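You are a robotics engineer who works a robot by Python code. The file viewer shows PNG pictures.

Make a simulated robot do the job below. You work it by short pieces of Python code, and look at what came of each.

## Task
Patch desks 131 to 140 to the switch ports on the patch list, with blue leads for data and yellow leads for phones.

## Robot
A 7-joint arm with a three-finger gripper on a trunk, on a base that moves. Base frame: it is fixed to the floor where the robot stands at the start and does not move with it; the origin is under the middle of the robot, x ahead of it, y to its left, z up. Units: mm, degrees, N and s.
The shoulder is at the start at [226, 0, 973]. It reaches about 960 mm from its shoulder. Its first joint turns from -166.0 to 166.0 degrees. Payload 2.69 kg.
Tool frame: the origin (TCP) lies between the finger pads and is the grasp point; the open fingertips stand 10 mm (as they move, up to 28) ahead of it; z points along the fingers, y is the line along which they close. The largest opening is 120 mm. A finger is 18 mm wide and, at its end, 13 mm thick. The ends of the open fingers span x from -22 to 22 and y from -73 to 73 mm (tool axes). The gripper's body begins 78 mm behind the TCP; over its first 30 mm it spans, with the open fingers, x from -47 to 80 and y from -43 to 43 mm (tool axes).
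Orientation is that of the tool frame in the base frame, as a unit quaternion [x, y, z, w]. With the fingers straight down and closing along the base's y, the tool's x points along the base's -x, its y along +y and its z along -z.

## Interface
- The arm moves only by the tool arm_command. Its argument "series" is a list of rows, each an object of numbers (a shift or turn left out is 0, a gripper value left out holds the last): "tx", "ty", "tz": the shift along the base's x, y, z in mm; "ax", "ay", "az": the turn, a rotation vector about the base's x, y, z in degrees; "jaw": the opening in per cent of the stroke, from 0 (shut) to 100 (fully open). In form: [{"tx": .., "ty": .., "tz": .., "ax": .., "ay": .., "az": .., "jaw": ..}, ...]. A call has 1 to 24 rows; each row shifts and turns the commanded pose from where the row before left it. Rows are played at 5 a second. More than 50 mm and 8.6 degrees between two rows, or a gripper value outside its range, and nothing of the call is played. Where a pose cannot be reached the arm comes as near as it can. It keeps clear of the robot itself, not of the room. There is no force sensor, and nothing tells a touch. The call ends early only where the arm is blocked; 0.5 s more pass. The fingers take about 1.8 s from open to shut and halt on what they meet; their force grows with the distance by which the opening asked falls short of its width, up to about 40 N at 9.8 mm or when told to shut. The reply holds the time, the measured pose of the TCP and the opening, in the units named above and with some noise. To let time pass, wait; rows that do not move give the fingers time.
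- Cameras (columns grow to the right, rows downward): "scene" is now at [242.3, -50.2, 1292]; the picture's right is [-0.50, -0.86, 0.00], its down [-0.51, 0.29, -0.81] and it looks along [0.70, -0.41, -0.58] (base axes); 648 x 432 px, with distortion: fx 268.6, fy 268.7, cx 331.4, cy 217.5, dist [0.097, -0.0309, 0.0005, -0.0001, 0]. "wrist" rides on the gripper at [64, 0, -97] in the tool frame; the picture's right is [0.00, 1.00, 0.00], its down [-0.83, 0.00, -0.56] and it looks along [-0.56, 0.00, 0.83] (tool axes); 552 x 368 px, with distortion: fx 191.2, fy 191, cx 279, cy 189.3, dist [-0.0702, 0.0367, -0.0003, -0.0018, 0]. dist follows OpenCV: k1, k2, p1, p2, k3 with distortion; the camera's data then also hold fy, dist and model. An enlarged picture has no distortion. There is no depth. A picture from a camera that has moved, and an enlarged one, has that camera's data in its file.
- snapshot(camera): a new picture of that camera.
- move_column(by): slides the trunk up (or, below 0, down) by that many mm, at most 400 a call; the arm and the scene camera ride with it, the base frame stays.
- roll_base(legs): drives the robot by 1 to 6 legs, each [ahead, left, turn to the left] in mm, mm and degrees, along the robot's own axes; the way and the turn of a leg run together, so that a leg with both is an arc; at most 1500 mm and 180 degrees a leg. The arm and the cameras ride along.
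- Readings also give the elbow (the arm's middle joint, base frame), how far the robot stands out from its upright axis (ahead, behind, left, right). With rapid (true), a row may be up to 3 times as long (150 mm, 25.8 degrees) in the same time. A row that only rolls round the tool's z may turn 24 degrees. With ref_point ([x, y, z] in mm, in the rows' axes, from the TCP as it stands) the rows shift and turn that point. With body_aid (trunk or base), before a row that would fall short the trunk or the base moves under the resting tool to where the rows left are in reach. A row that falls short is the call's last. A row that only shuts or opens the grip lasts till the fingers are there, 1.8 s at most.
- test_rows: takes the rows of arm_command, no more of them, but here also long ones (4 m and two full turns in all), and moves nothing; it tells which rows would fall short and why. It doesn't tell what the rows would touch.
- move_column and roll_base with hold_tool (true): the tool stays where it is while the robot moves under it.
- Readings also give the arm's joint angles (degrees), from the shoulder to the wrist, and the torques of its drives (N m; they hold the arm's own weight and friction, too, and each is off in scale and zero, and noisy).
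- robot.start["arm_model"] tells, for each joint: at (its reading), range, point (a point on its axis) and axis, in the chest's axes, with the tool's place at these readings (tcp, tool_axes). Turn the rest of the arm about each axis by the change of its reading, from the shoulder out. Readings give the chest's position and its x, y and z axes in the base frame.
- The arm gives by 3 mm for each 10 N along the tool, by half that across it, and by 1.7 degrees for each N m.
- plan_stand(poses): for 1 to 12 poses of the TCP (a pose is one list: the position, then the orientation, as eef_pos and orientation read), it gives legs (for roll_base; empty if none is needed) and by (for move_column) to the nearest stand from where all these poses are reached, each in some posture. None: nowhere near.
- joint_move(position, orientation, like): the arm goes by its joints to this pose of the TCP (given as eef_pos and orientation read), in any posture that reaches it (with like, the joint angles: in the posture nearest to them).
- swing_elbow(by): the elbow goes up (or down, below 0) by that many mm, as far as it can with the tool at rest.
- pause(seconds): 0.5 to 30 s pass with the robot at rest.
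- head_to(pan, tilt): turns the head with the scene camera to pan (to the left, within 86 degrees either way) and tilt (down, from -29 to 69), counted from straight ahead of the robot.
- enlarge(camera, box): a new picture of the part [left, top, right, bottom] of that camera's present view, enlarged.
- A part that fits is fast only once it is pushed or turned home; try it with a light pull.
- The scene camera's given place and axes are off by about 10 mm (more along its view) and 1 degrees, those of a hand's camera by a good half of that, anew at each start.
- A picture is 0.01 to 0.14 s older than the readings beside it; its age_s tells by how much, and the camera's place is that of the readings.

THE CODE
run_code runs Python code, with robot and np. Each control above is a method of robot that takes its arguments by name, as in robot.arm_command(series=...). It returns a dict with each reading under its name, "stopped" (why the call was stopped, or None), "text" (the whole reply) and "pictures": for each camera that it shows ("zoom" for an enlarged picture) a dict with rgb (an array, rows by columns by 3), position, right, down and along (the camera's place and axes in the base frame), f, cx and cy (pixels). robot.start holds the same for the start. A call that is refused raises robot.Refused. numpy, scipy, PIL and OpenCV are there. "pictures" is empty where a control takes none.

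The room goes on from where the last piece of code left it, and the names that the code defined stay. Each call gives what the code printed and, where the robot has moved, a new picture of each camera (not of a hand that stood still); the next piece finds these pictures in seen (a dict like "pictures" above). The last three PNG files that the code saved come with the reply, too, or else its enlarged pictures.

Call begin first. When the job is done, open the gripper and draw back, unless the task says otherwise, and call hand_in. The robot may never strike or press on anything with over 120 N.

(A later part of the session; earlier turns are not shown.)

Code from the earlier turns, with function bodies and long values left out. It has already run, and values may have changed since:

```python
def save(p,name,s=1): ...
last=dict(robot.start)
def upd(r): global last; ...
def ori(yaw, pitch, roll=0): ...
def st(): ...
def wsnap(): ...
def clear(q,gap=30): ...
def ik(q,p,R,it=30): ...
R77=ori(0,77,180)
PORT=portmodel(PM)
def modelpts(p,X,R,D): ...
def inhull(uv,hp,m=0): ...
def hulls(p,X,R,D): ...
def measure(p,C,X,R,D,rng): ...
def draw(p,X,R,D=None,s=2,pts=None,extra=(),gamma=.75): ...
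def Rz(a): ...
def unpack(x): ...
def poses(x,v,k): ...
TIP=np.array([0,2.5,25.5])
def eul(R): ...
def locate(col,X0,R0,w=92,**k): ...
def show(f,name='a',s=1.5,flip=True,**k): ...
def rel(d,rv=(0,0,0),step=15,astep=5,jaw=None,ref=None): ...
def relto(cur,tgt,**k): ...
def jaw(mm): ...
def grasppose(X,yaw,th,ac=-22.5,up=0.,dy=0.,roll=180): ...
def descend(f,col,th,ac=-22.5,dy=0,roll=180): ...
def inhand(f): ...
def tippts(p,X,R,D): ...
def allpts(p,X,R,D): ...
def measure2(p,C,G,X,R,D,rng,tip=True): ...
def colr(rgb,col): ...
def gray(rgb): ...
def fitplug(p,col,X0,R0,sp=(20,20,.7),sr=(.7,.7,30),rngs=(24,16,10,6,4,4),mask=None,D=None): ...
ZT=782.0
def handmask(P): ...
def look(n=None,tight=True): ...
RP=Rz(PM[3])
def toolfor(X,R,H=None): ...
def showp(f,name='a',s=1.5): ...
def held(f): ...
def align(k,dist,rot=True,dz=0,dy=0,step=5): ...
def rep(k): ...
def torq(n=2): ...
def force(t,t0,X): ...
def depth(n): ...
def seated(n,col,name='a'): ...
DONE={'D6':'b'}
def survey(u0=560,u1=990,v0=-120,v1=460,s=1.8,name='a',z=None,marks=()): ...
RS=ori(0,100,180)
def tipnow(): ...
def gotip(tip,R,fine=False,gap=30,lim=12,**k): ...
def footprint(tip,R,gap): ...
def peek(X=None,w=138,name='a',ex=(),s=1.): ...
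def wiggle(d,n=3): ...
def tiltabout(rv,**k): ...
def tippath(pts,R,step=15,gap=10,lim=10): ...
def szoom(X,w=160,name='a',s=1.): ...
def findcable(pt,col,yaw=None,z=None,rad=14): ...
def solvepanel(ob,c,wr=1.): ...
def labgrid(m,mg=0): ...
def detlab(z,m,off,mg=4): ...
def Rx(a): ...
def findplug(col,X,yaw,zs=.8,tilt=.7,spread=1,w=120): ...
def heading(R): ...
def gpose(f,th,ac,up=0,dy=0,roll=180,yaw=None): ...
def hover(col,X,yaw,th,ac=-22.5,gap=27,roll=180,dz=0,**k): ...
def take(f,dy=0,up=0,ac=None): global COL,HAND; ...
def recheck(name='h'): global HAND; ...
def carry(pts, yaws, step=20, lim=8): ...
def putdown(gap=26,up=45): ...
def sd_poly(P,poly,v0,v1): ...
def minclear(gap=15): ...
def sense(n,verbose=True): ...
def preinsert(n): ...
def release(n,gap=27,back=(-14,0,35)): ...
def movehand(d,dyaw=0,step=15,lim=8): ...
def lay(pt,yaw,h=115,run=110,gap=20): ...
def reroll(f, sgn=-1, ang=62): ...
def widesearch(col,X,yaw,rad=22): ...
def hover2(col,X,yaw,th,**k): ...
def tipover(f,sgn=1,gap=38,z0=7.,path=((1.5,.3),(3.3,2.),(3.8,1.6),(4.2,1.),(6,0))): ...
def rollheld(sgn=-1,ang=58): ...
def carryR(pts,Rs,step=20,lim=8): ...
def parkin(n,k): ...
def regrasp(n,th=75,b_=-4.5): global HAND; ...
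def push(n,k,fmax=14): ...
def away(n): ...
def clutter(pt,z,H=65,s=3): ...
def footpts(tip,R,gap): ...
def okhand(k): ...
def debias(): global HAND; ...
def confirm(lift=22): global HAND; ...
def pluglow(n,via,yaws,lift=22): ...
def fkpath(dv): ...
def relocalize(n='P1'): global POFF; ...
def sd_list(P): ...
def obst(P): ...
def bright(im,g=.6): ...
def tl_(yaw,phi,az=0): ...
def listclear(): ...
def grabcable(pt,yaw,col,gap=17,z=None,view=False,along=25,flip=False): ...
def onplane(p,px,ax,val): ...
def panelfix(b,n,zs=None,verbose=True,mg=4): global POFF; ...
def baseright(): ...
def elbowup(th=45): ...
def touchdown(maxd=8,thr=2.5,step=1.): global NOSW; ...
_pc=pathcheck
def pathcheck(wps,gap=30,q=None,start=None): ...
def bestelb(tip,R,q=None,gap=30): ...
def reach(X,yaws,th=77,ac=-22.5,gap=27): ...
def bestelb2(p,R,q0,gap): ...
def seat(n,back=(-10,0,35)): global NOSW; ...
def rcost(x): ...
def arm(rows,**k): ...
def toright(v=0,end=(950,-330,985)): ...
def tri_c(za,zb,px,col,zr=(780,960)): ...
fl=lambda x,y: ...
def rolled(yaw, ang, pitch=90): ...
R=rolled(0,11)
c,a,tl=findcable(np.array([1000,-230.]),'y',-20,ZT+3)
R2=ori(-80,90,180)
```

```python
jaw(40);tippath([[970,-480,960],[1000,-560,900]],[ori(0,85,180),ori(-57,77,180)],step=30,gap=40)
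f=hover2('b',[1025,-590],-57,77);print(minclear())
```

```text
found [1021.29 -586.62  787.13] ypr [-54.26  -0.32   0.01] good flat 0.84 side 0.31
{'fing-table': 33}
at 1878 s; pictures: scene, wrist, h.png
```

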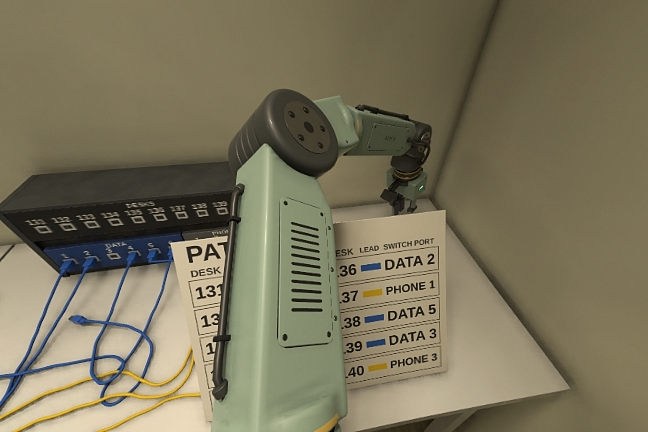

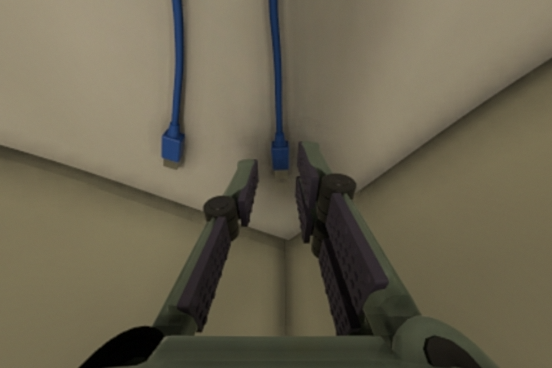

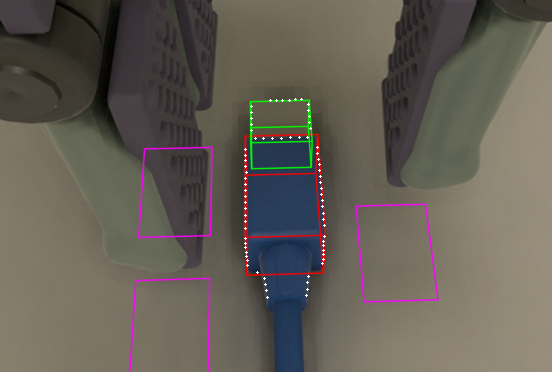

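```python
for th in(77,82,85,90):
    out=[]
    for d in(-27,0):
        p_,R_=grasppose(PORT['139']+[d,0,0],0,th,-22.5,up=0,roll=180);q,e=ik([-70,110,85,105,-100,-80,-35],p_,R_);out.append({a:round(b) for a,b in clear(q,15).items() if b<45})
    print(th,out)
```

```text
77 [{'hand-list': 21, 'fing-panel': 27}, {'fing-panel': 0}]
82 [{'hand-list': 33, 'fing-panel': 26}, {'fing-panel': -1}]
85 [{'hand-list': 39, 'fing-panel': 26}, {'fing-panel': -1}]
90 [{'fing-panel': 26}, {'fing-panel': -1}]
at 1878 s; pictures: none, as the robot has not moved
```

```python
f=hover2('b',f['X'][:2],-54.3,83)
ok=take(f);print(ok,minclear())
if ok and confirm(22):
    carry([[1015,-570,900],[990,-450,975],[940,-300,985],[935,-160,960],[940,-105,940]],[-54,-20,20,10,0],step=18);st();print(minclear())
    b=wsnap();save(b['rgb'],'a',2)
```

```text
found [1021.93 -586.32  787.45] ypr [-54.24  -0.28   0.04] good flat 0.84 side 0.30
took: F [-0.35 -0.31 -0.56] good 0.78 hand [-23.25   1.72  25.72] gap 14.8
True {'fing-table': 0}
in hand shift [ 0.3  -0.06  0.23] ypr [-55.14  -0.53   0.03] good 0.18 med 0.09 gap 14.8
rot in hand [-0.06  0.26 -0.65]
t 1901.2 pos [ 915.53 -106.33  962.1 ] z [ 0.11 -0.01 -0.99] x [-0.99 -0.   -0.11] gap 14.8 q [-68.8, 101.3, 75.0, 101.7, -101.1, -96.7, -35.5] elb [ 586.54   76.03 1112.3 ]
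{'hand-list': 28, 'fing-panel': 36}
at 1902 s; pictures: scene, wrist, h.png, a.png
```

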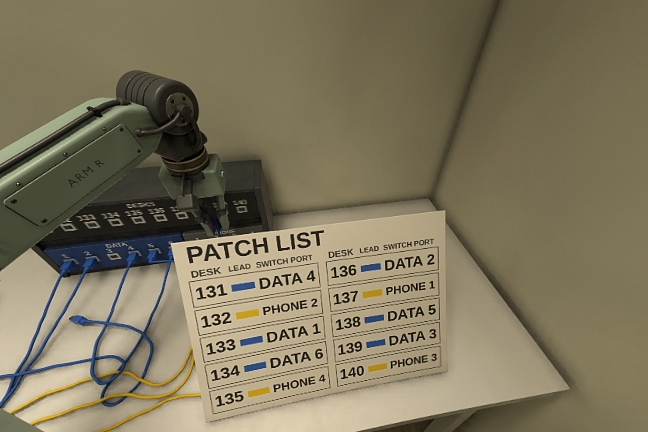

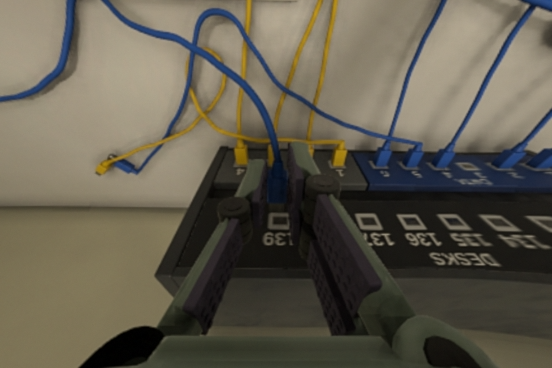

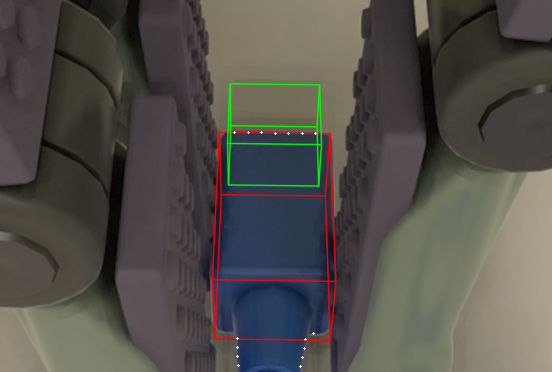

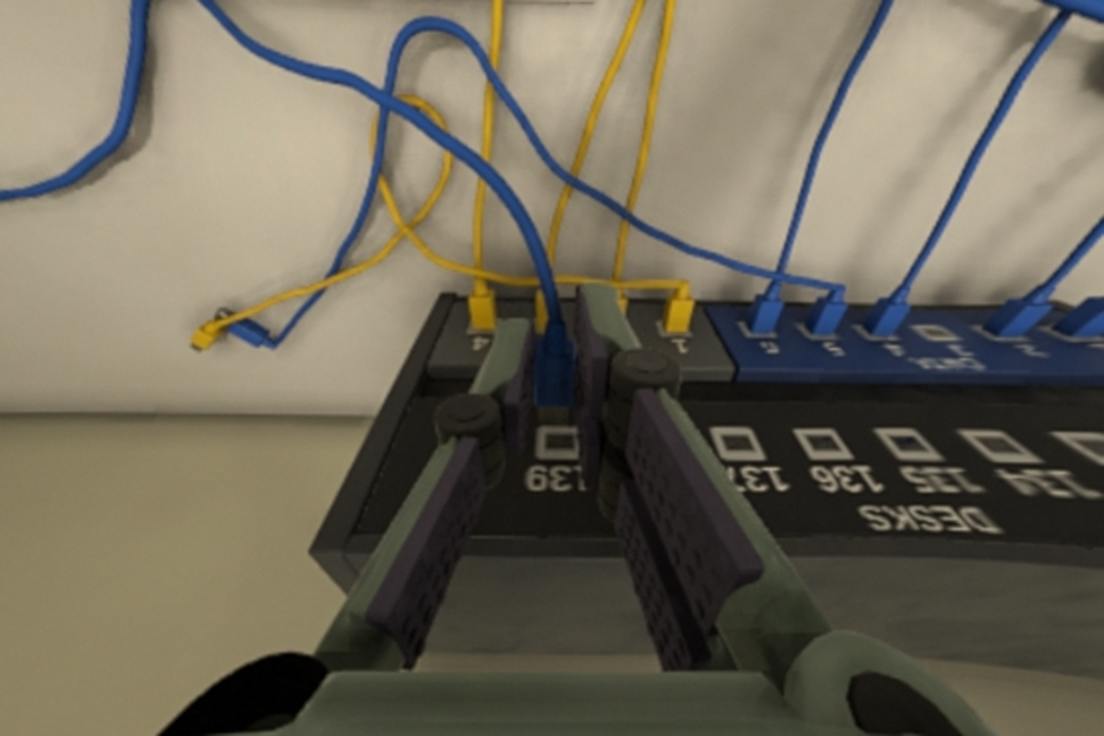

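```python
n='139';carry([PORT[n]+[-27,0,1]],[0],lim=3);print(minclear())
k=recheck();print(seat(n,back=(-10,0,35)),DONE)
```

```text
{'hand-list': 36, 'fing-panel': 28}
in hand shift [ 0.49 -0.3   0.23] ypr [-1.48 -0.61 -0.13] good 0.35 med 0.23 gap 14.8
rot in hand [-0.14 -0.72 -1.24]
139 front-port [-28.67  -0.28  -1.03] ypr [-0.33  0.11 -0.  ]
139 front-port [-17.13  -0.16   0.83] ypr [0.13 0.17 0.38]
139 front-port [-16.54   0.26  -0.51] ypr [0.21 0.22 0.46]
{'fing-panel': 17}
in [-8.14  0.33  0.48] F [ 2.17 -1.1   0.54]
home [-0.95  0.16  0.75] F [13.43 -1.9  -0.05]
pull [-3.13 -2.52  2.19] [-0.97  0.13  0.57]
139 seated: front-port [-0.13 -0.25  0.13] good 0.40
{'fing-panel': 9}
True {'D6': 'b', 'P4': 'y', 'P3': 'y', 'D2': 'b', 'D1': 'b', 'D4': 'b', 'P2': 'y', 'P1': 'y', 'D5': 'b', '139': 'b'}
at 1925 s; pictures: scene, wrist, h.png, p.png, s.png
```

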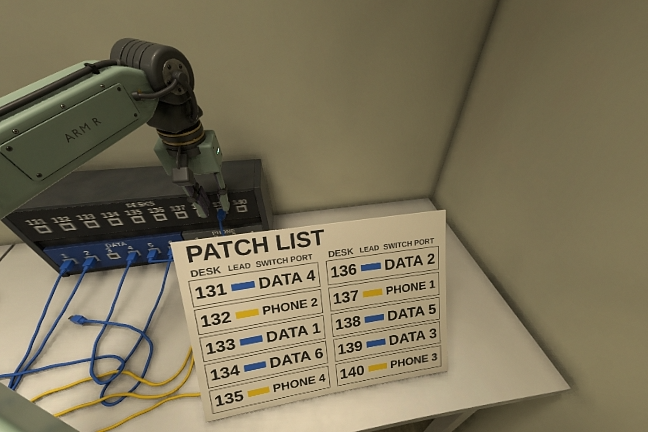

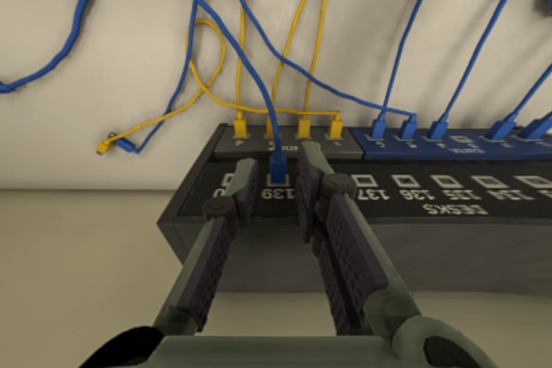

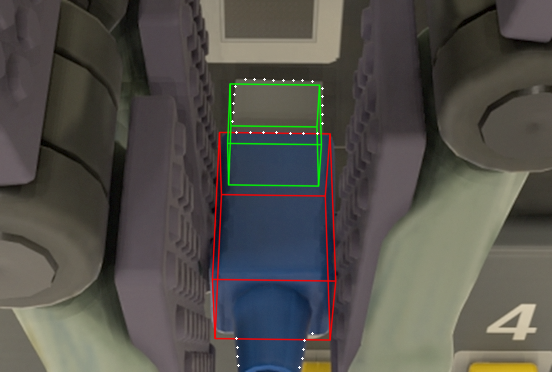

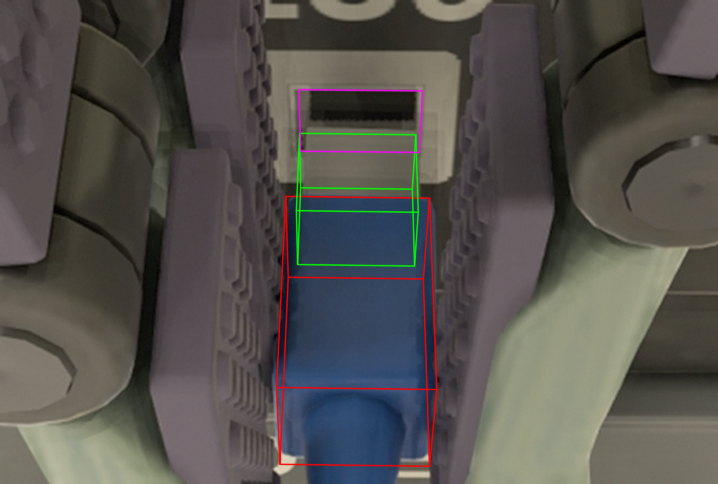

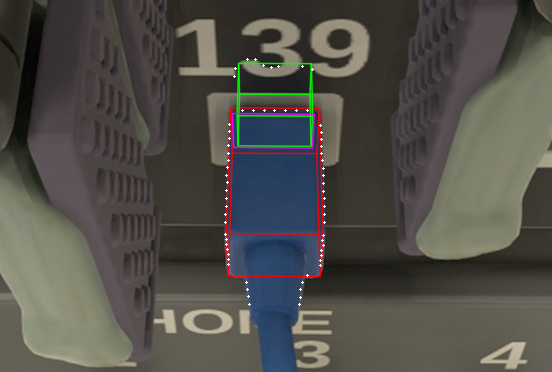

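```python
def upright(v,end=(950,-380,985)):
    tippath([[935,v,1010],[935,min(v,-200)-20,1060],list(end)],[ori(0,85,180),ori(-60,88,180),ori(-100,100,180)],step=30,gap=30,lim=6);jaw(120)
upright(-101);print(minclear());p=survey(740,1110,-702,-120,s=1.8);save(p[0]['rgb'],'b',2)
```

```text
{}
at 1935 s; pictures: scene, wrist, a.png, b.png
```

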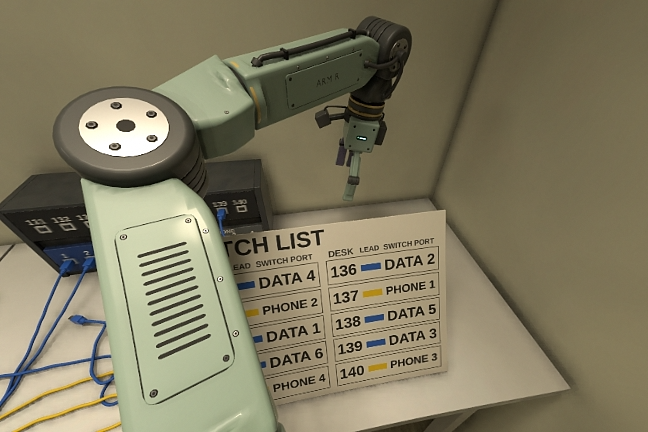

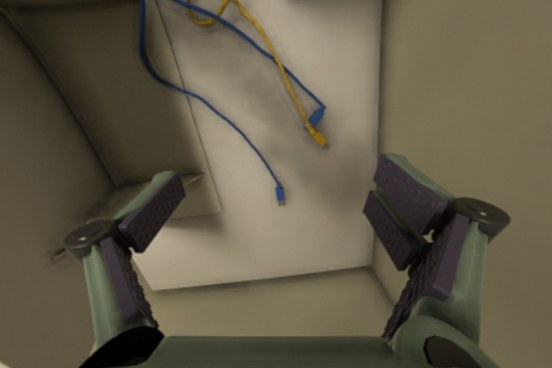

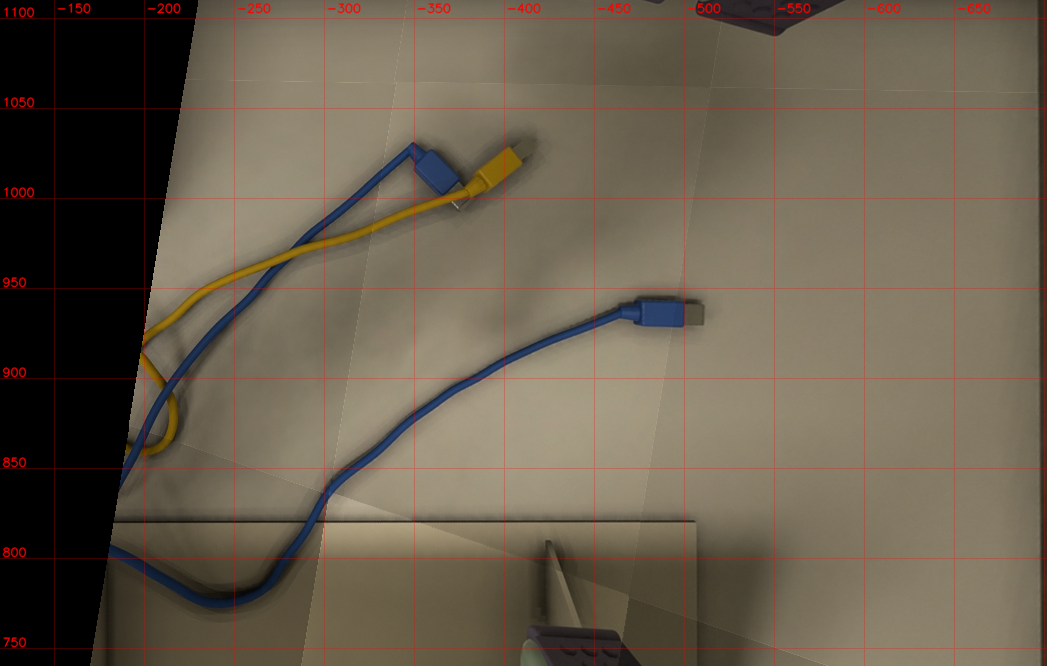

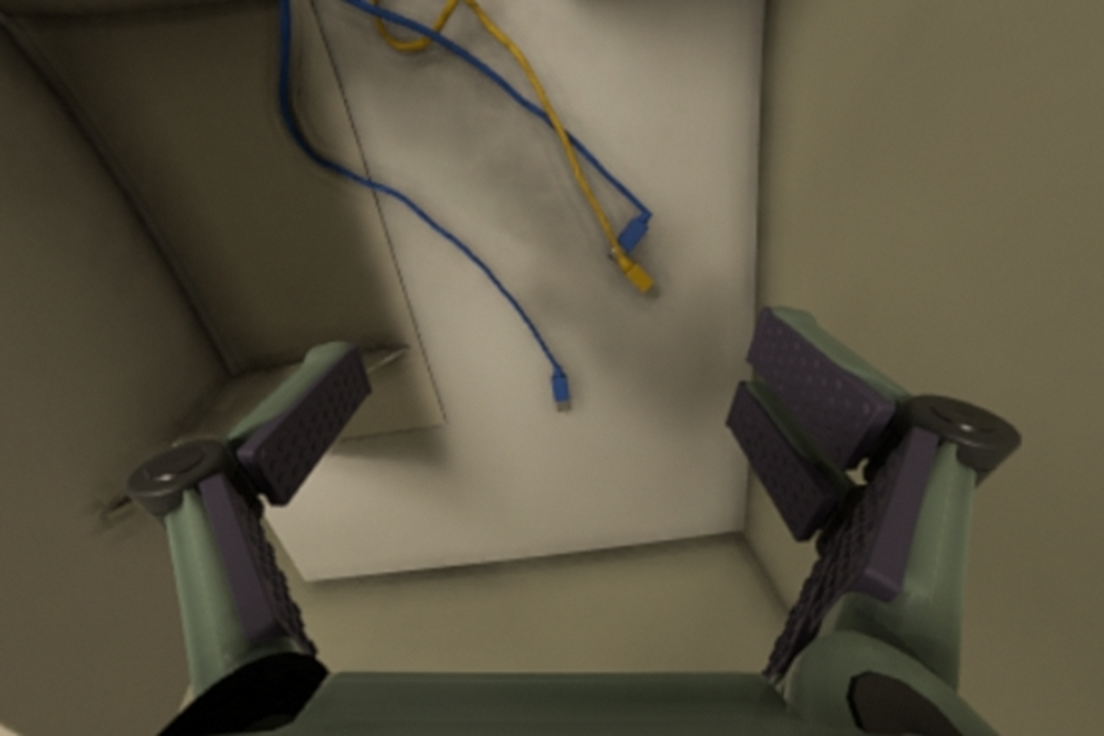

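```python
jaw(40);tippath([[938,-470,900]],[ori(-92,77,180)],step=30,gap=40)
f=hover2('b',[935,-499],-92,77);print(minclear())
if f['good']>.55 and not f['side']:
    ok=take(f);print(ok,minclear())
    if ok and confirm(22):
        carry([[950,-480,930],[1000,-380,1030],[1010,-200,1070],[970,-60,1060]],[-85,-30,20,30],step=18);st();print(minclear())
        b=wsnap();save(b['rgb'],'a',2)
```

```text
found [ 935.52 -497.03  787.02] ypr [-91.33  -0.35  -0.02] good flat 0.82 side 0.32
{'fing-table': 32}
took: F [-0.15  0.33 -0.45] good 0.76 hand [-22.5    2.77  30.97] gap 14.8
True {'fore-list': 42, 'fing-table': -2}
in hand shift [ 0.64 -0.07  0.29] ypr [-91.9   -1.25  -0.46] good 0.32 med 0.32 gap 14.8
rot in hand [-0.39 -0.22 -0.39]
t 1965.4 pos [ 946.55  -76.18 1086.5 ] z [ 0.18  0.1  -0.98] x [-0.85 -0.49 -0.21] gap 14.8 q [-65.0, 113.9, 71.2, 86.6, -103.7, -102.1, -57.0] elb [ 595.05   38.16 1189.5 ]
{}
at 1966 s; pictures: scene, wrist, h.png, a.png
```

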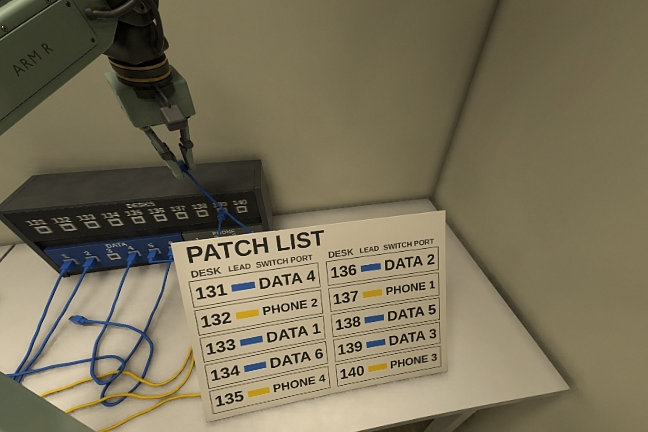

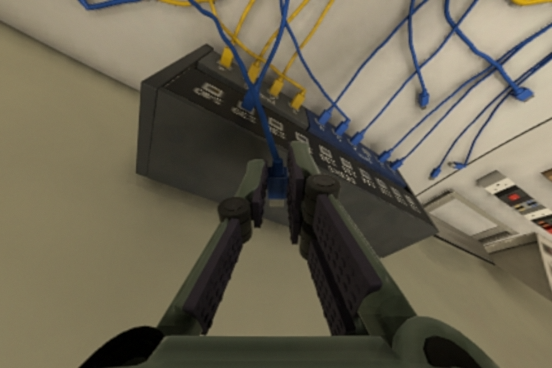

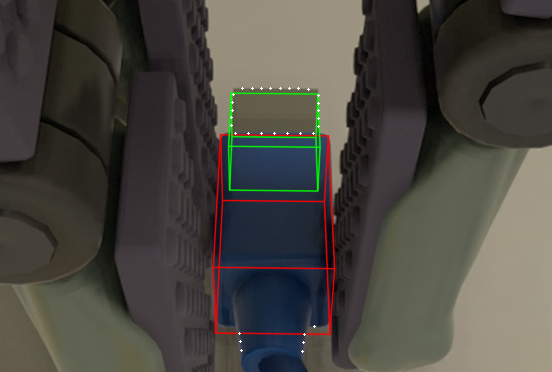

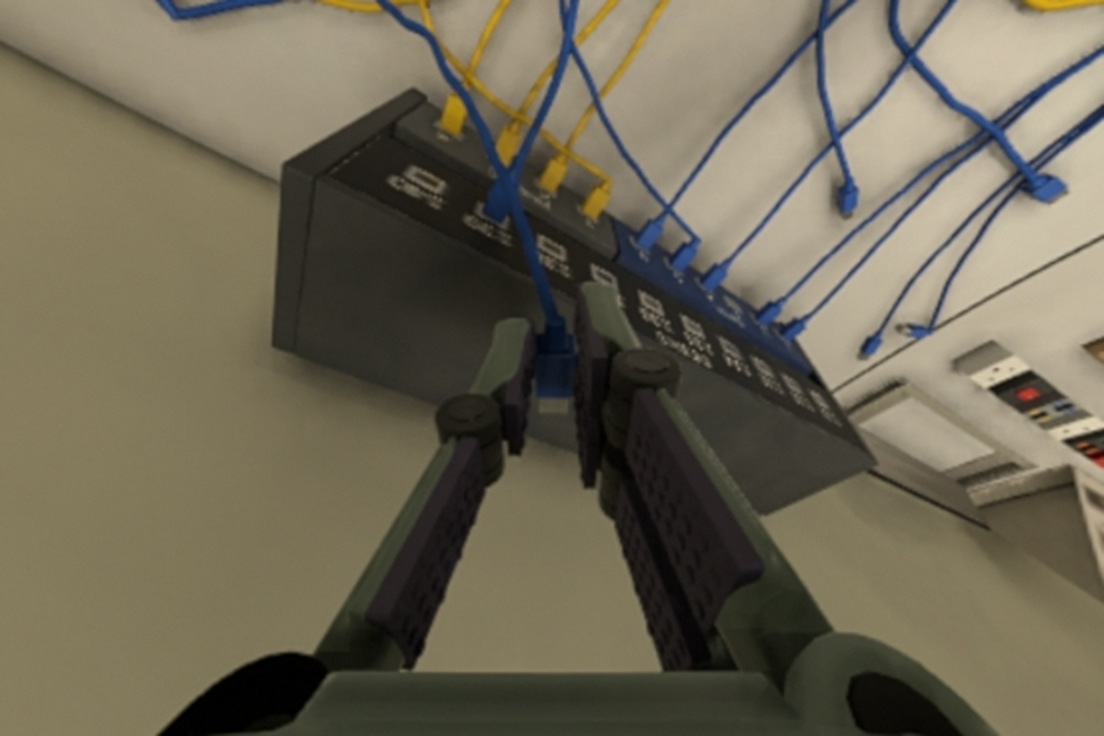

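```python
carry([[915,30,1040],[860,110,970],[850,210,900]],[30,40,45],step=18);robot.pause(seconds=.8);st();print(minclear());b=wsnap();save(b['rgb'],'a',2)
```

```text
t 1971.1 pos [829.95 187.75 923.9 ] z [ 0.14  0.15 -0.98] x [-0.69 -0.69 -0.21] gap 14.8 q [-93.1, 97.6, 79.6, 91.6, -89.4, -91.5, -44.2] elb [ 439.25  114.55 1085.5 ]
{}
at 1972 s; pictures: scene, wrist, a.png
```

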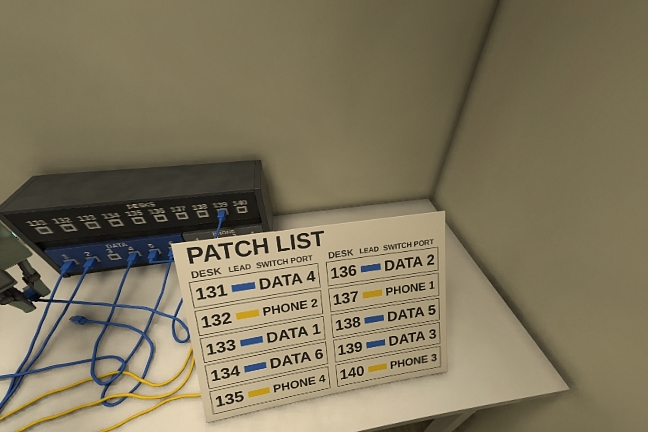

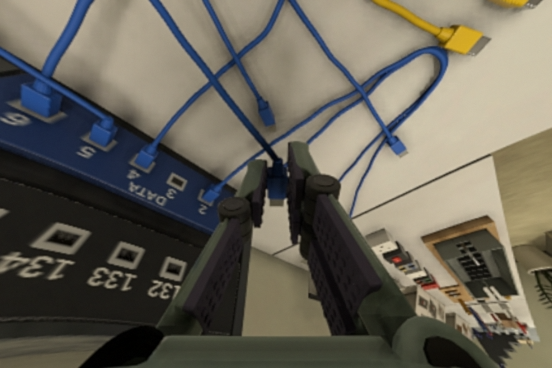

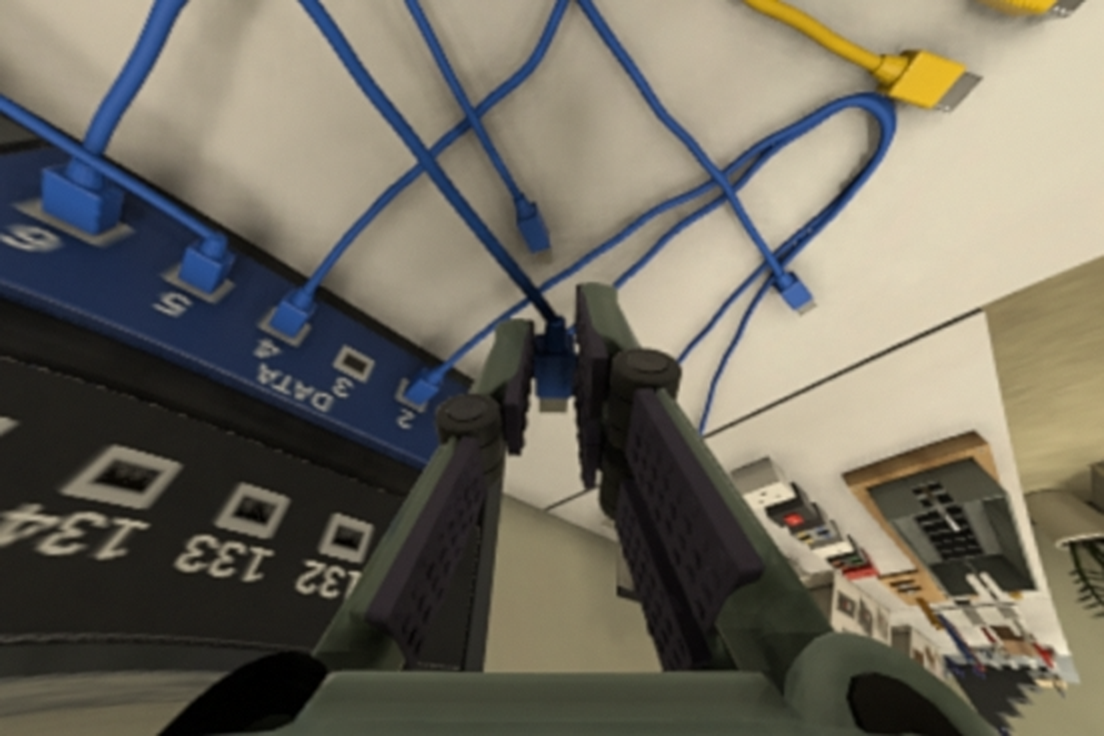

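```python
n='D3';carry([[915,165,880],PORT[n]+[-27,0,25],PORT[n]+[-27,0,1]],[15,0,0],lim=3);print(minclear())
k=recheck();print(seat(n),DONE)
```

```text
{'wrist-panel': 41, 'hand-panel': 27, 'fing-panel': 28, 'fing-table': 44}
in hand shift [ 0.33 -0.26 -0.12] ypr [-0.83  0.14 -0.3 ] good 0.34 med 0.37 gap 14.8
rot in hand [-0.45  0.26 -1.04]
D3 front-port [-28.73  -2.12   0.87] ypr [ 0.12 -0.12  0.14]
D3 front-port [-15.93   0.36  -0.14] ypr [ 0.1  -0.22  0.17]
D3 front-port [-16.94   0.53  -0.13] ypr [ 0.12 -0.14  0.16]
{'wrist-panel': 30, 'hand-panel': 16, 'fing-panel': 17, 'fing-table': 44}
in [-8.23  0.5   0.2 ] F [ 3.07 -0.38  0.34]
home [0.67 0.77 0.13] F [12.76  0.87 -0.09]
pull [-4.01 -5.14  2.16] [0.65 0.66 0.04]
D3 seated: front-port [0.32 0.39 0.11] good 0.43
{'wrist-panel': 39, 'hand-panel': 18, 'fing-panel': 8}
True {'D6': 'b', 'P4': 'y', 'P3': 'y', 'D2': 'b', 'D1': 'b', 'D4': 'b', 'P2': 'y', 'P1': 'y', 'D5': 'b', '139': 'b', 'D3': 'b'}
at 1997 s; pictures: scene, wrist, h.png, p.png, s.png
```

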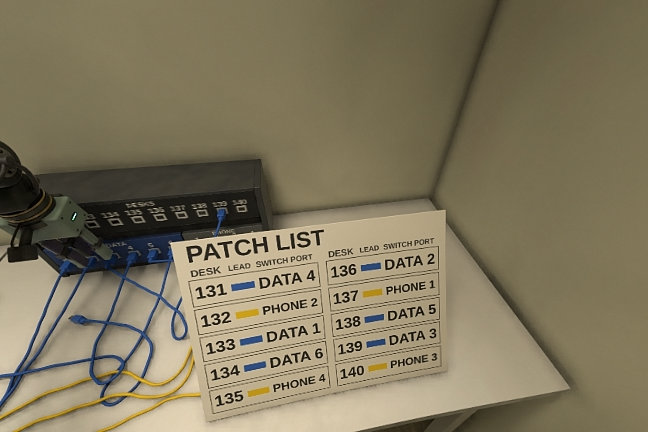

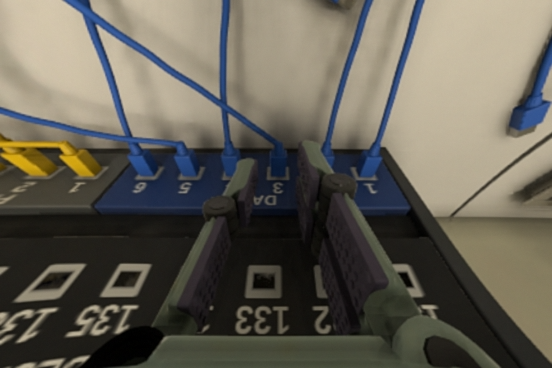

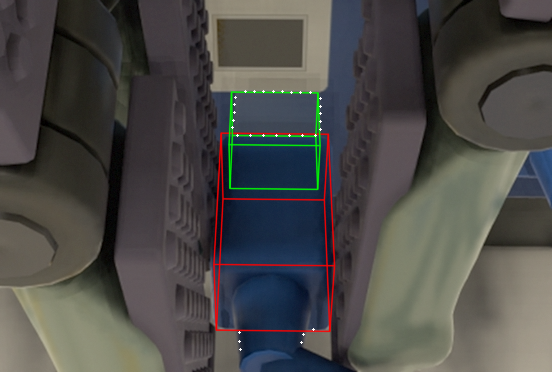

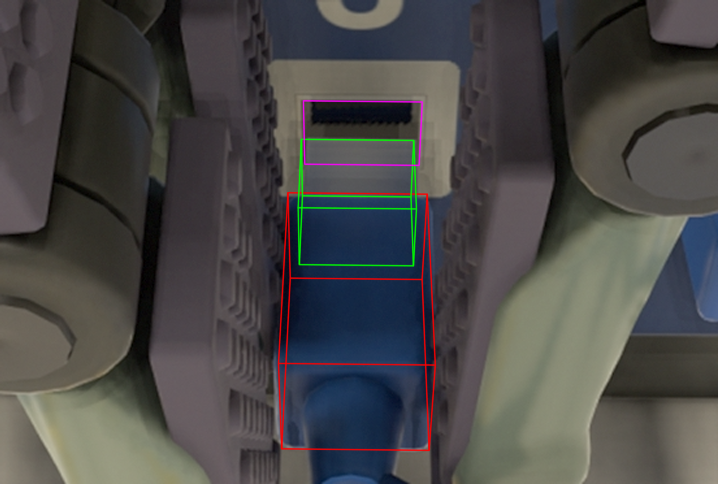

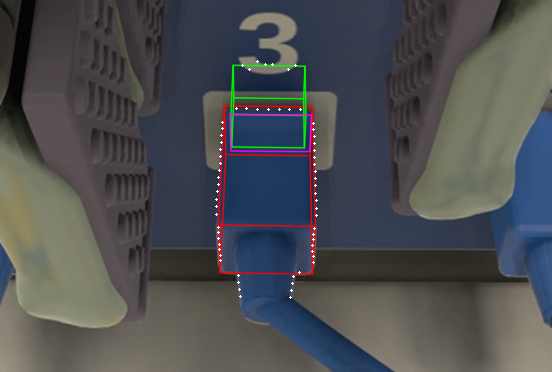

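```python
tippath([[930,158,910],[880,150,960],[790,130,1000]],[R77,R77,RS],step=30,gap=30,lim=3);jaw(120);print(minclear());p=survey(560,990,-200,460,s=1.6);save(p[0]['rgb'][::-1,::-1],'b',2)
```

```text
{}
at 2002 s; pictures: scene, wrist, a.png, b.png
```

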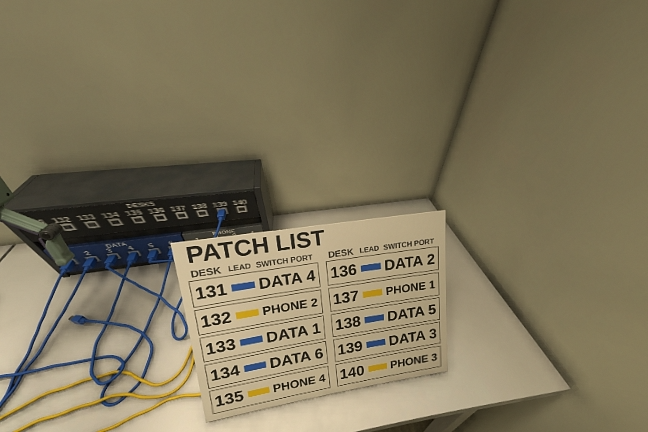

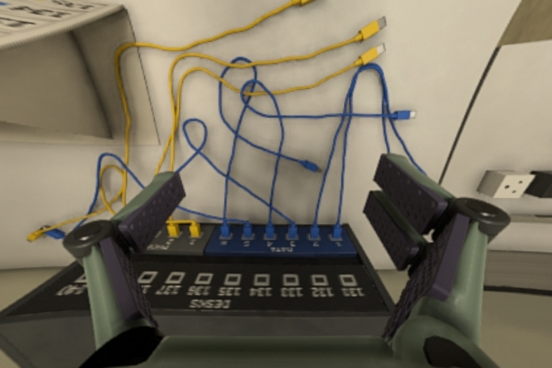

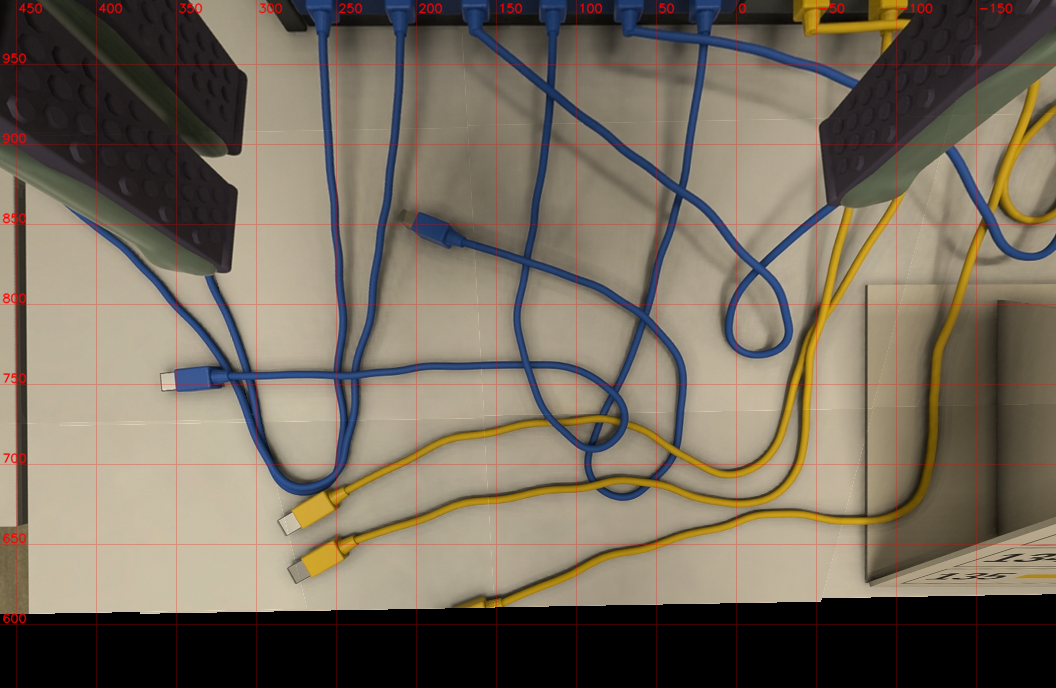

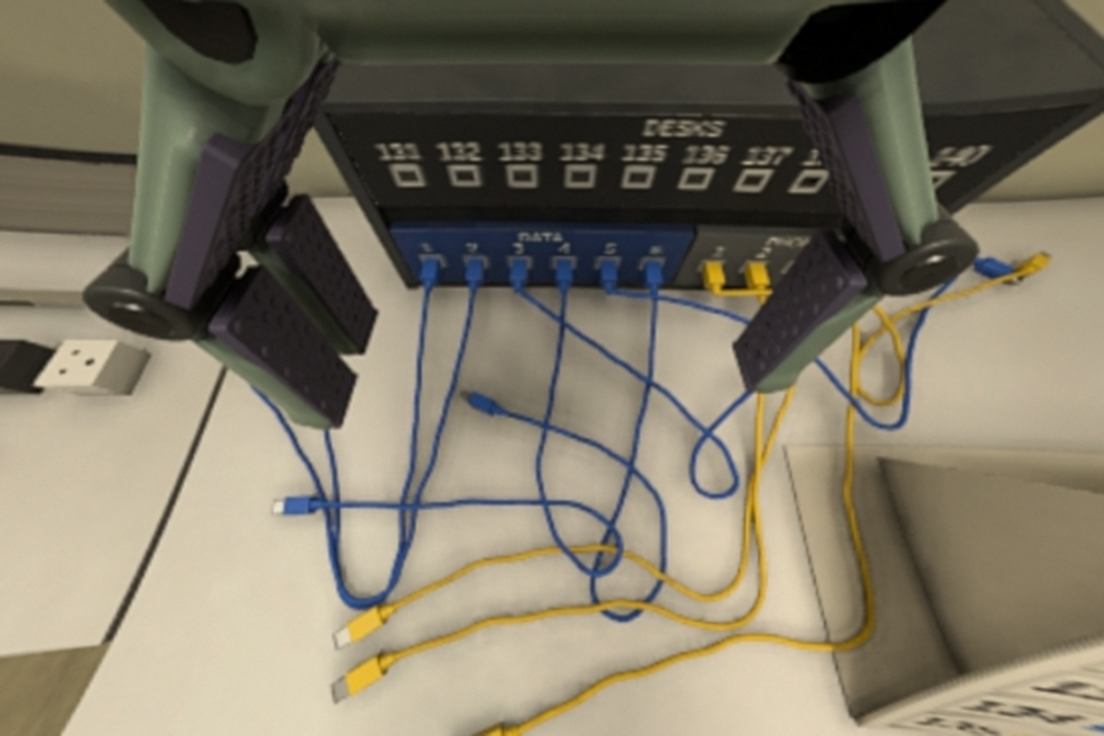

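```python
jaw(30);tippath([[880,60,1060],[935,-200,1075],[1000,-370,930]],[ori(-20,85,180),ori(-55,85,180),ori(-55,77,180)],step=30,gap=30,lim=6)
f=hover2('y',[1020,-405],-55,77,gap=24,tilt=4,zs=2);print(minclear(),eul(f['R']))
```

```text
found [1019.57 -402.33  789.12] ypr [-52.2    0.29  89.81] good flat 0.41 side 0.61
{'fing-table': 33} [-52.2    0.29  89.81]
at 2017 s; pictures: scene, wrist, h.png
```

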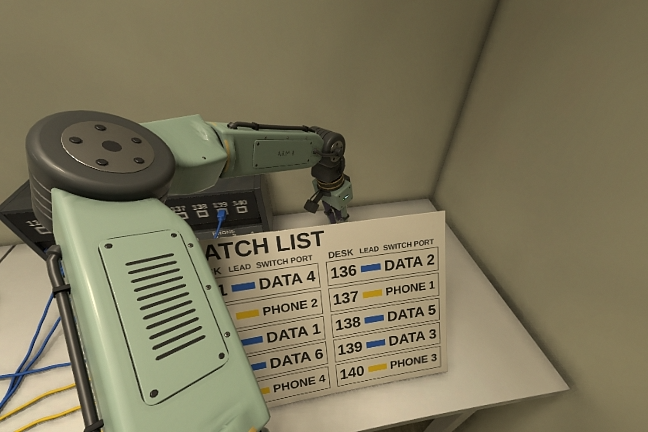

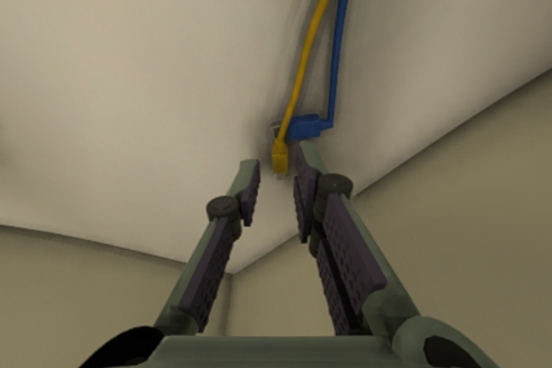

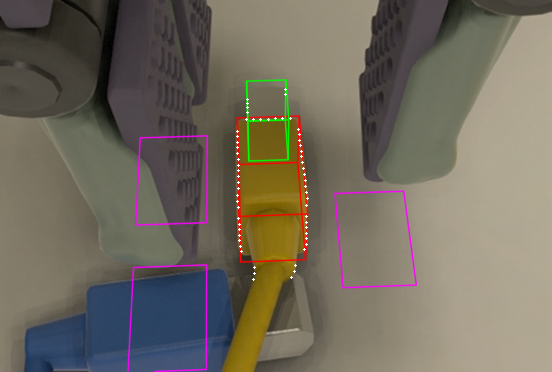

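```python
def sweep(f,a0=0,a1=-32,gap=24,up=1.5,gap2=None):
    th=f['th'];g0=gpose(f,th,a0,22);g1=gpose(f,th,a0,up);g2=gpose(f,th,a1,up);g3=gpose(f,th,-24,28)
    w,q,e=pathcheck([g0,g1,g2],gap=gap2 or gap);w.pop('fing-table',0);print(w,e)
    if e>.01 or (w and min(w.values())<4): raise RuntimeError('unsafe')
    relto(f['tool'],g0,jaw=gap/1.2);jaw(gap);relto(g0,g1,step=5)
    if gap2: jaw(gap2)
    relto(g1,g2,step=6)
    if gap2: jaw(gap)
    relto(g2,g3)
sweep(f,0,-36)
f=hover2('y',f['X'][:2],-52,77,gap=24);print(minclear())
```

```text
{} 0.0
found [1003.95 -404.94  788.05] ypr [-79.56   0.03  -0.05] good flat 0.12 side 0.12
retry at [ 997.72 -385.65] -72.36496816299581
found [ 998.   -385.8   788.92] ypr [-73.64   0.01  89.91] good flat 0.39 side 0.70
{'hand-panel': 44, 'fing-table': 30}
at 2032 s; pictures: scene, wrist, h.png
```

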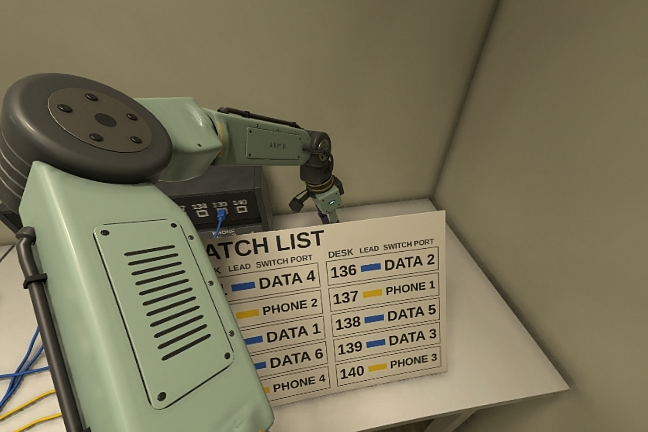

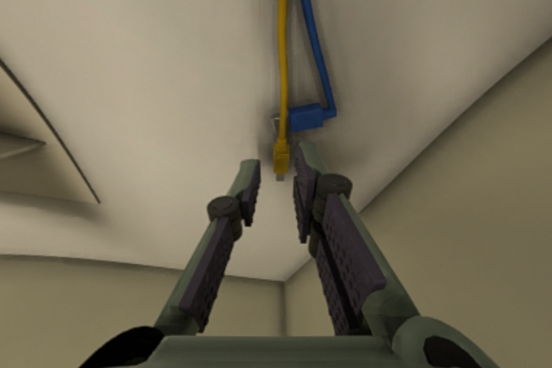

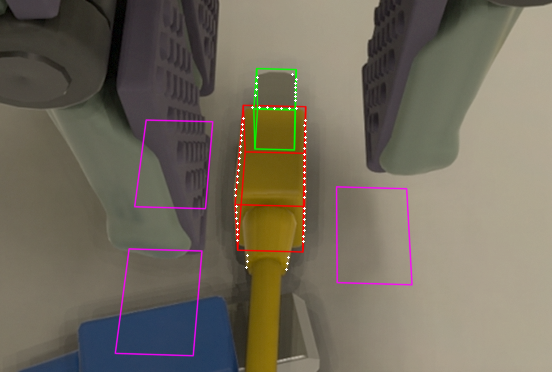

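```python
ok=take(f,ac=-8);print(ok)
if ok:
    rel([0,-8,14],step=6);carry([[950,-415,ZT+22],[950,-415,ZT+13]],[-85,-85],step=10);putdown(gap=24,up=35)
    f=hover2('y',[950,-415],-85,77,gap=24);print(minclear())
```

```text
took: F [-0.36 -0.1   0.18] good 0.55 hand [-7.21  3.05 24.3 ] gap 13.0
True
touch after 7.5 F [-0.61 -1.29 -4.46] tip [ 946.02 -409.85  786.85]
found [ 947.12 -414.93  788.77] ypr [-85.78  -0.06  90.07] good flat 0.25 side 0.76
{'fing-table': 29}
at 2056 s; pictures: scene, wrist, h.png
```

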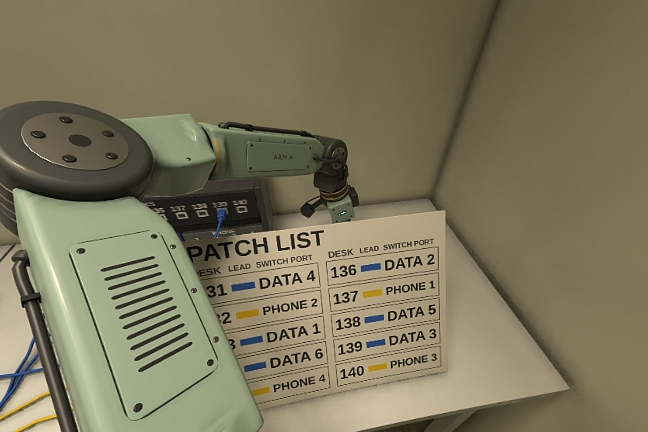

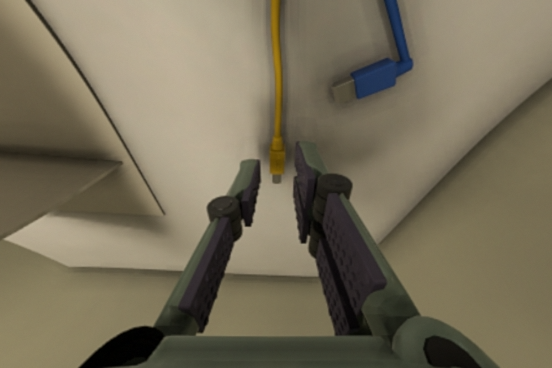

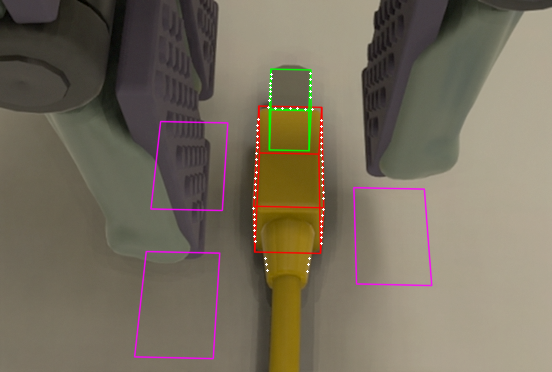

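```python
fy=f;jaw(90);tippath([[955,-340,880]],ori(-100,100,180),step=20,gap=90);p=survey(800,1110,-470,-120,s=2.6)
X2,y2=widesearch('b',np.array([990,-350.]),-150);print(X2,y2);fb=findplug('b',[X2[0],X2[1],ZT+6],y2,w=100);show(fb,'h',s=1)
```

```text
[ 991.45 -341.25] -150.16978236284746
found [ 991.15 -341.22  788.08] ypr [-151.23    0.29    0.17] good flat 0.81 side 0.48
at 2061 s; pictures: scene, wrist, a.png, h.png
```

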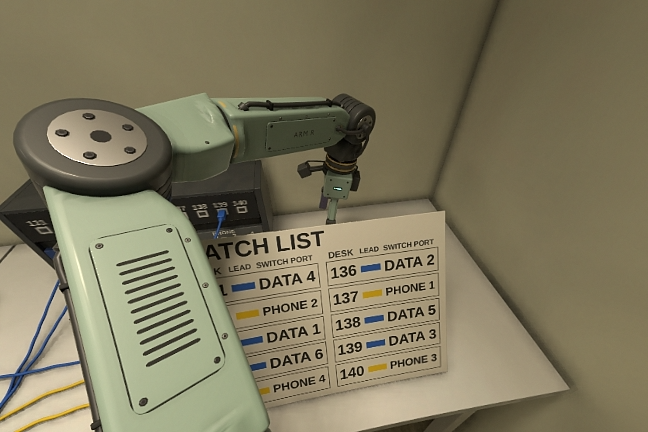

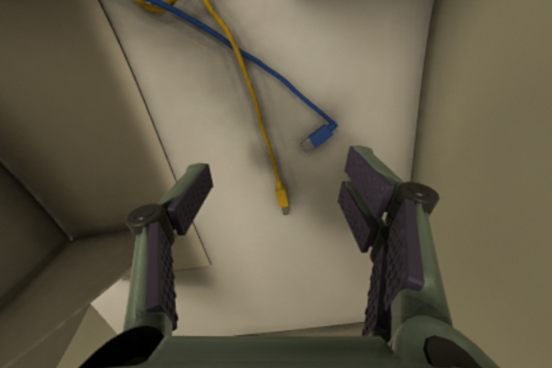

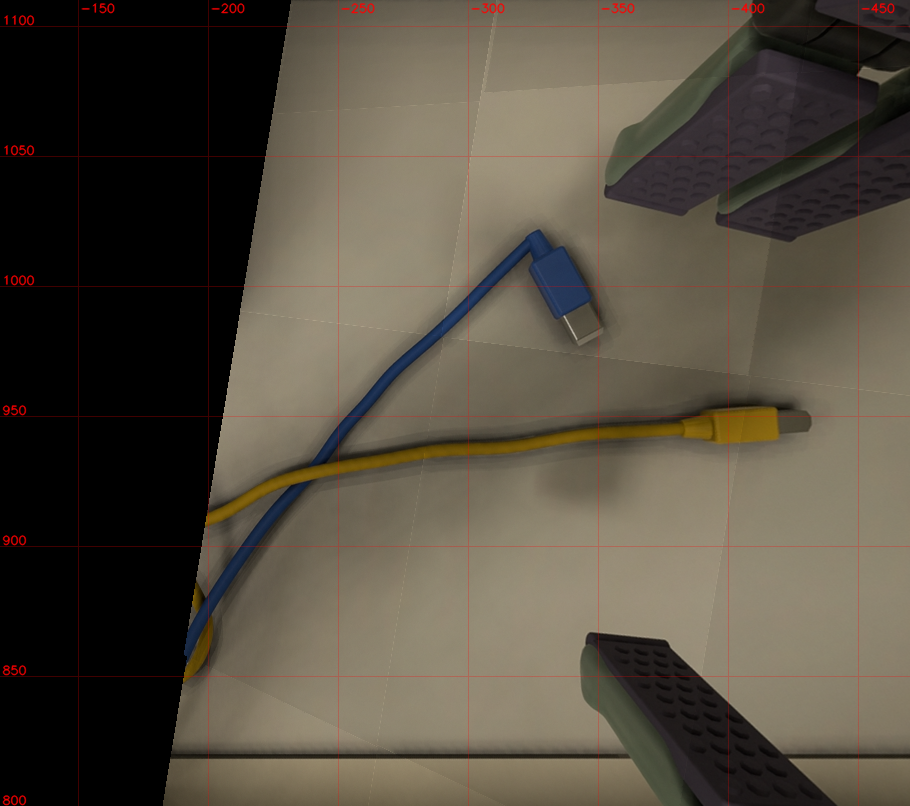

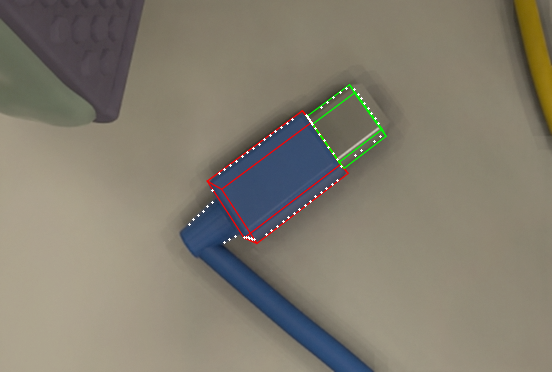

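```python
f=hover2('y',fy['X'][:2],-86,77,gap=24)
ok=take(f);print(ok,minclear())
if ok and confirm(22):
    carry([[955,-400,920],[985,-300,1030],[985,-160,1065],[930,-20,1050],[850,120,980],[800,230,920]],[-80,-30,20,35,45,55],step=18);robot.pause(seconds=.8);st();print(minclear())
    upd(robot.head_to(pan=18,tilt=42));b=wsnap();save(b['rgb'],'a',2)
    n='137';pts=[[880,120,945],[890,60,945],[915,PORT[n][1],932],PORT[n]+[-28,0,1]];Rs=[RP@Rx(90),RP,RP,RP]
    T=[toolfor(p,R) for p,R in zip(pts,Rs)]
    for i in range(1,5): print(_pc(T[:i],gap=15))
```

```text
found [ 946.77 -414.36  788.54] ypr [-85.73  -0.09  89.82] good flat 0.25 side 0.77
took: F [ 0.25  0.08 -0.31] good 0.65 hand [-22.38   2.57  29.45] gap 12.7
True {'fore-list': 38, 'fing-table': -2}
in hand shift [-0.17 -0.23  0.17] ypr [-86.01  -1.16  89.44] good 0.55 med 0.39 gap 12.7
rot in hand [-0.54 -0.54  1.01]
t 2093.8 pos [786.43 204.43 943.2 ] z [ 0.13  0.18 -0.98] x [-0.56 -0.8  -0.22] gap 12.7 q [-99.1, 99.6, 78.3, 94.7, -90.9, -92.7, -51.5] elb [ 406.76  113.85 1098.1 ]
{}
({}, array([-91.,  98.,  73.,  94., -98., -94.,  -5.]), 0.0)
({}, array([ -78.,   70.,   62.,   51., -149., -111.,   -8.]), 0.0)
({}, array([ -80.,   63.,   64.,   68., -147.,  -99.,  -11.]), 0.0)
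({'hand-panel': 30, 'fing-panel': 29}, array([ -75.,   66.,   64.,   61., -147.,  -99.,   -9.]), 0.0)
at 2096 s; pictures: scene, wrist, h.png, a.png
```

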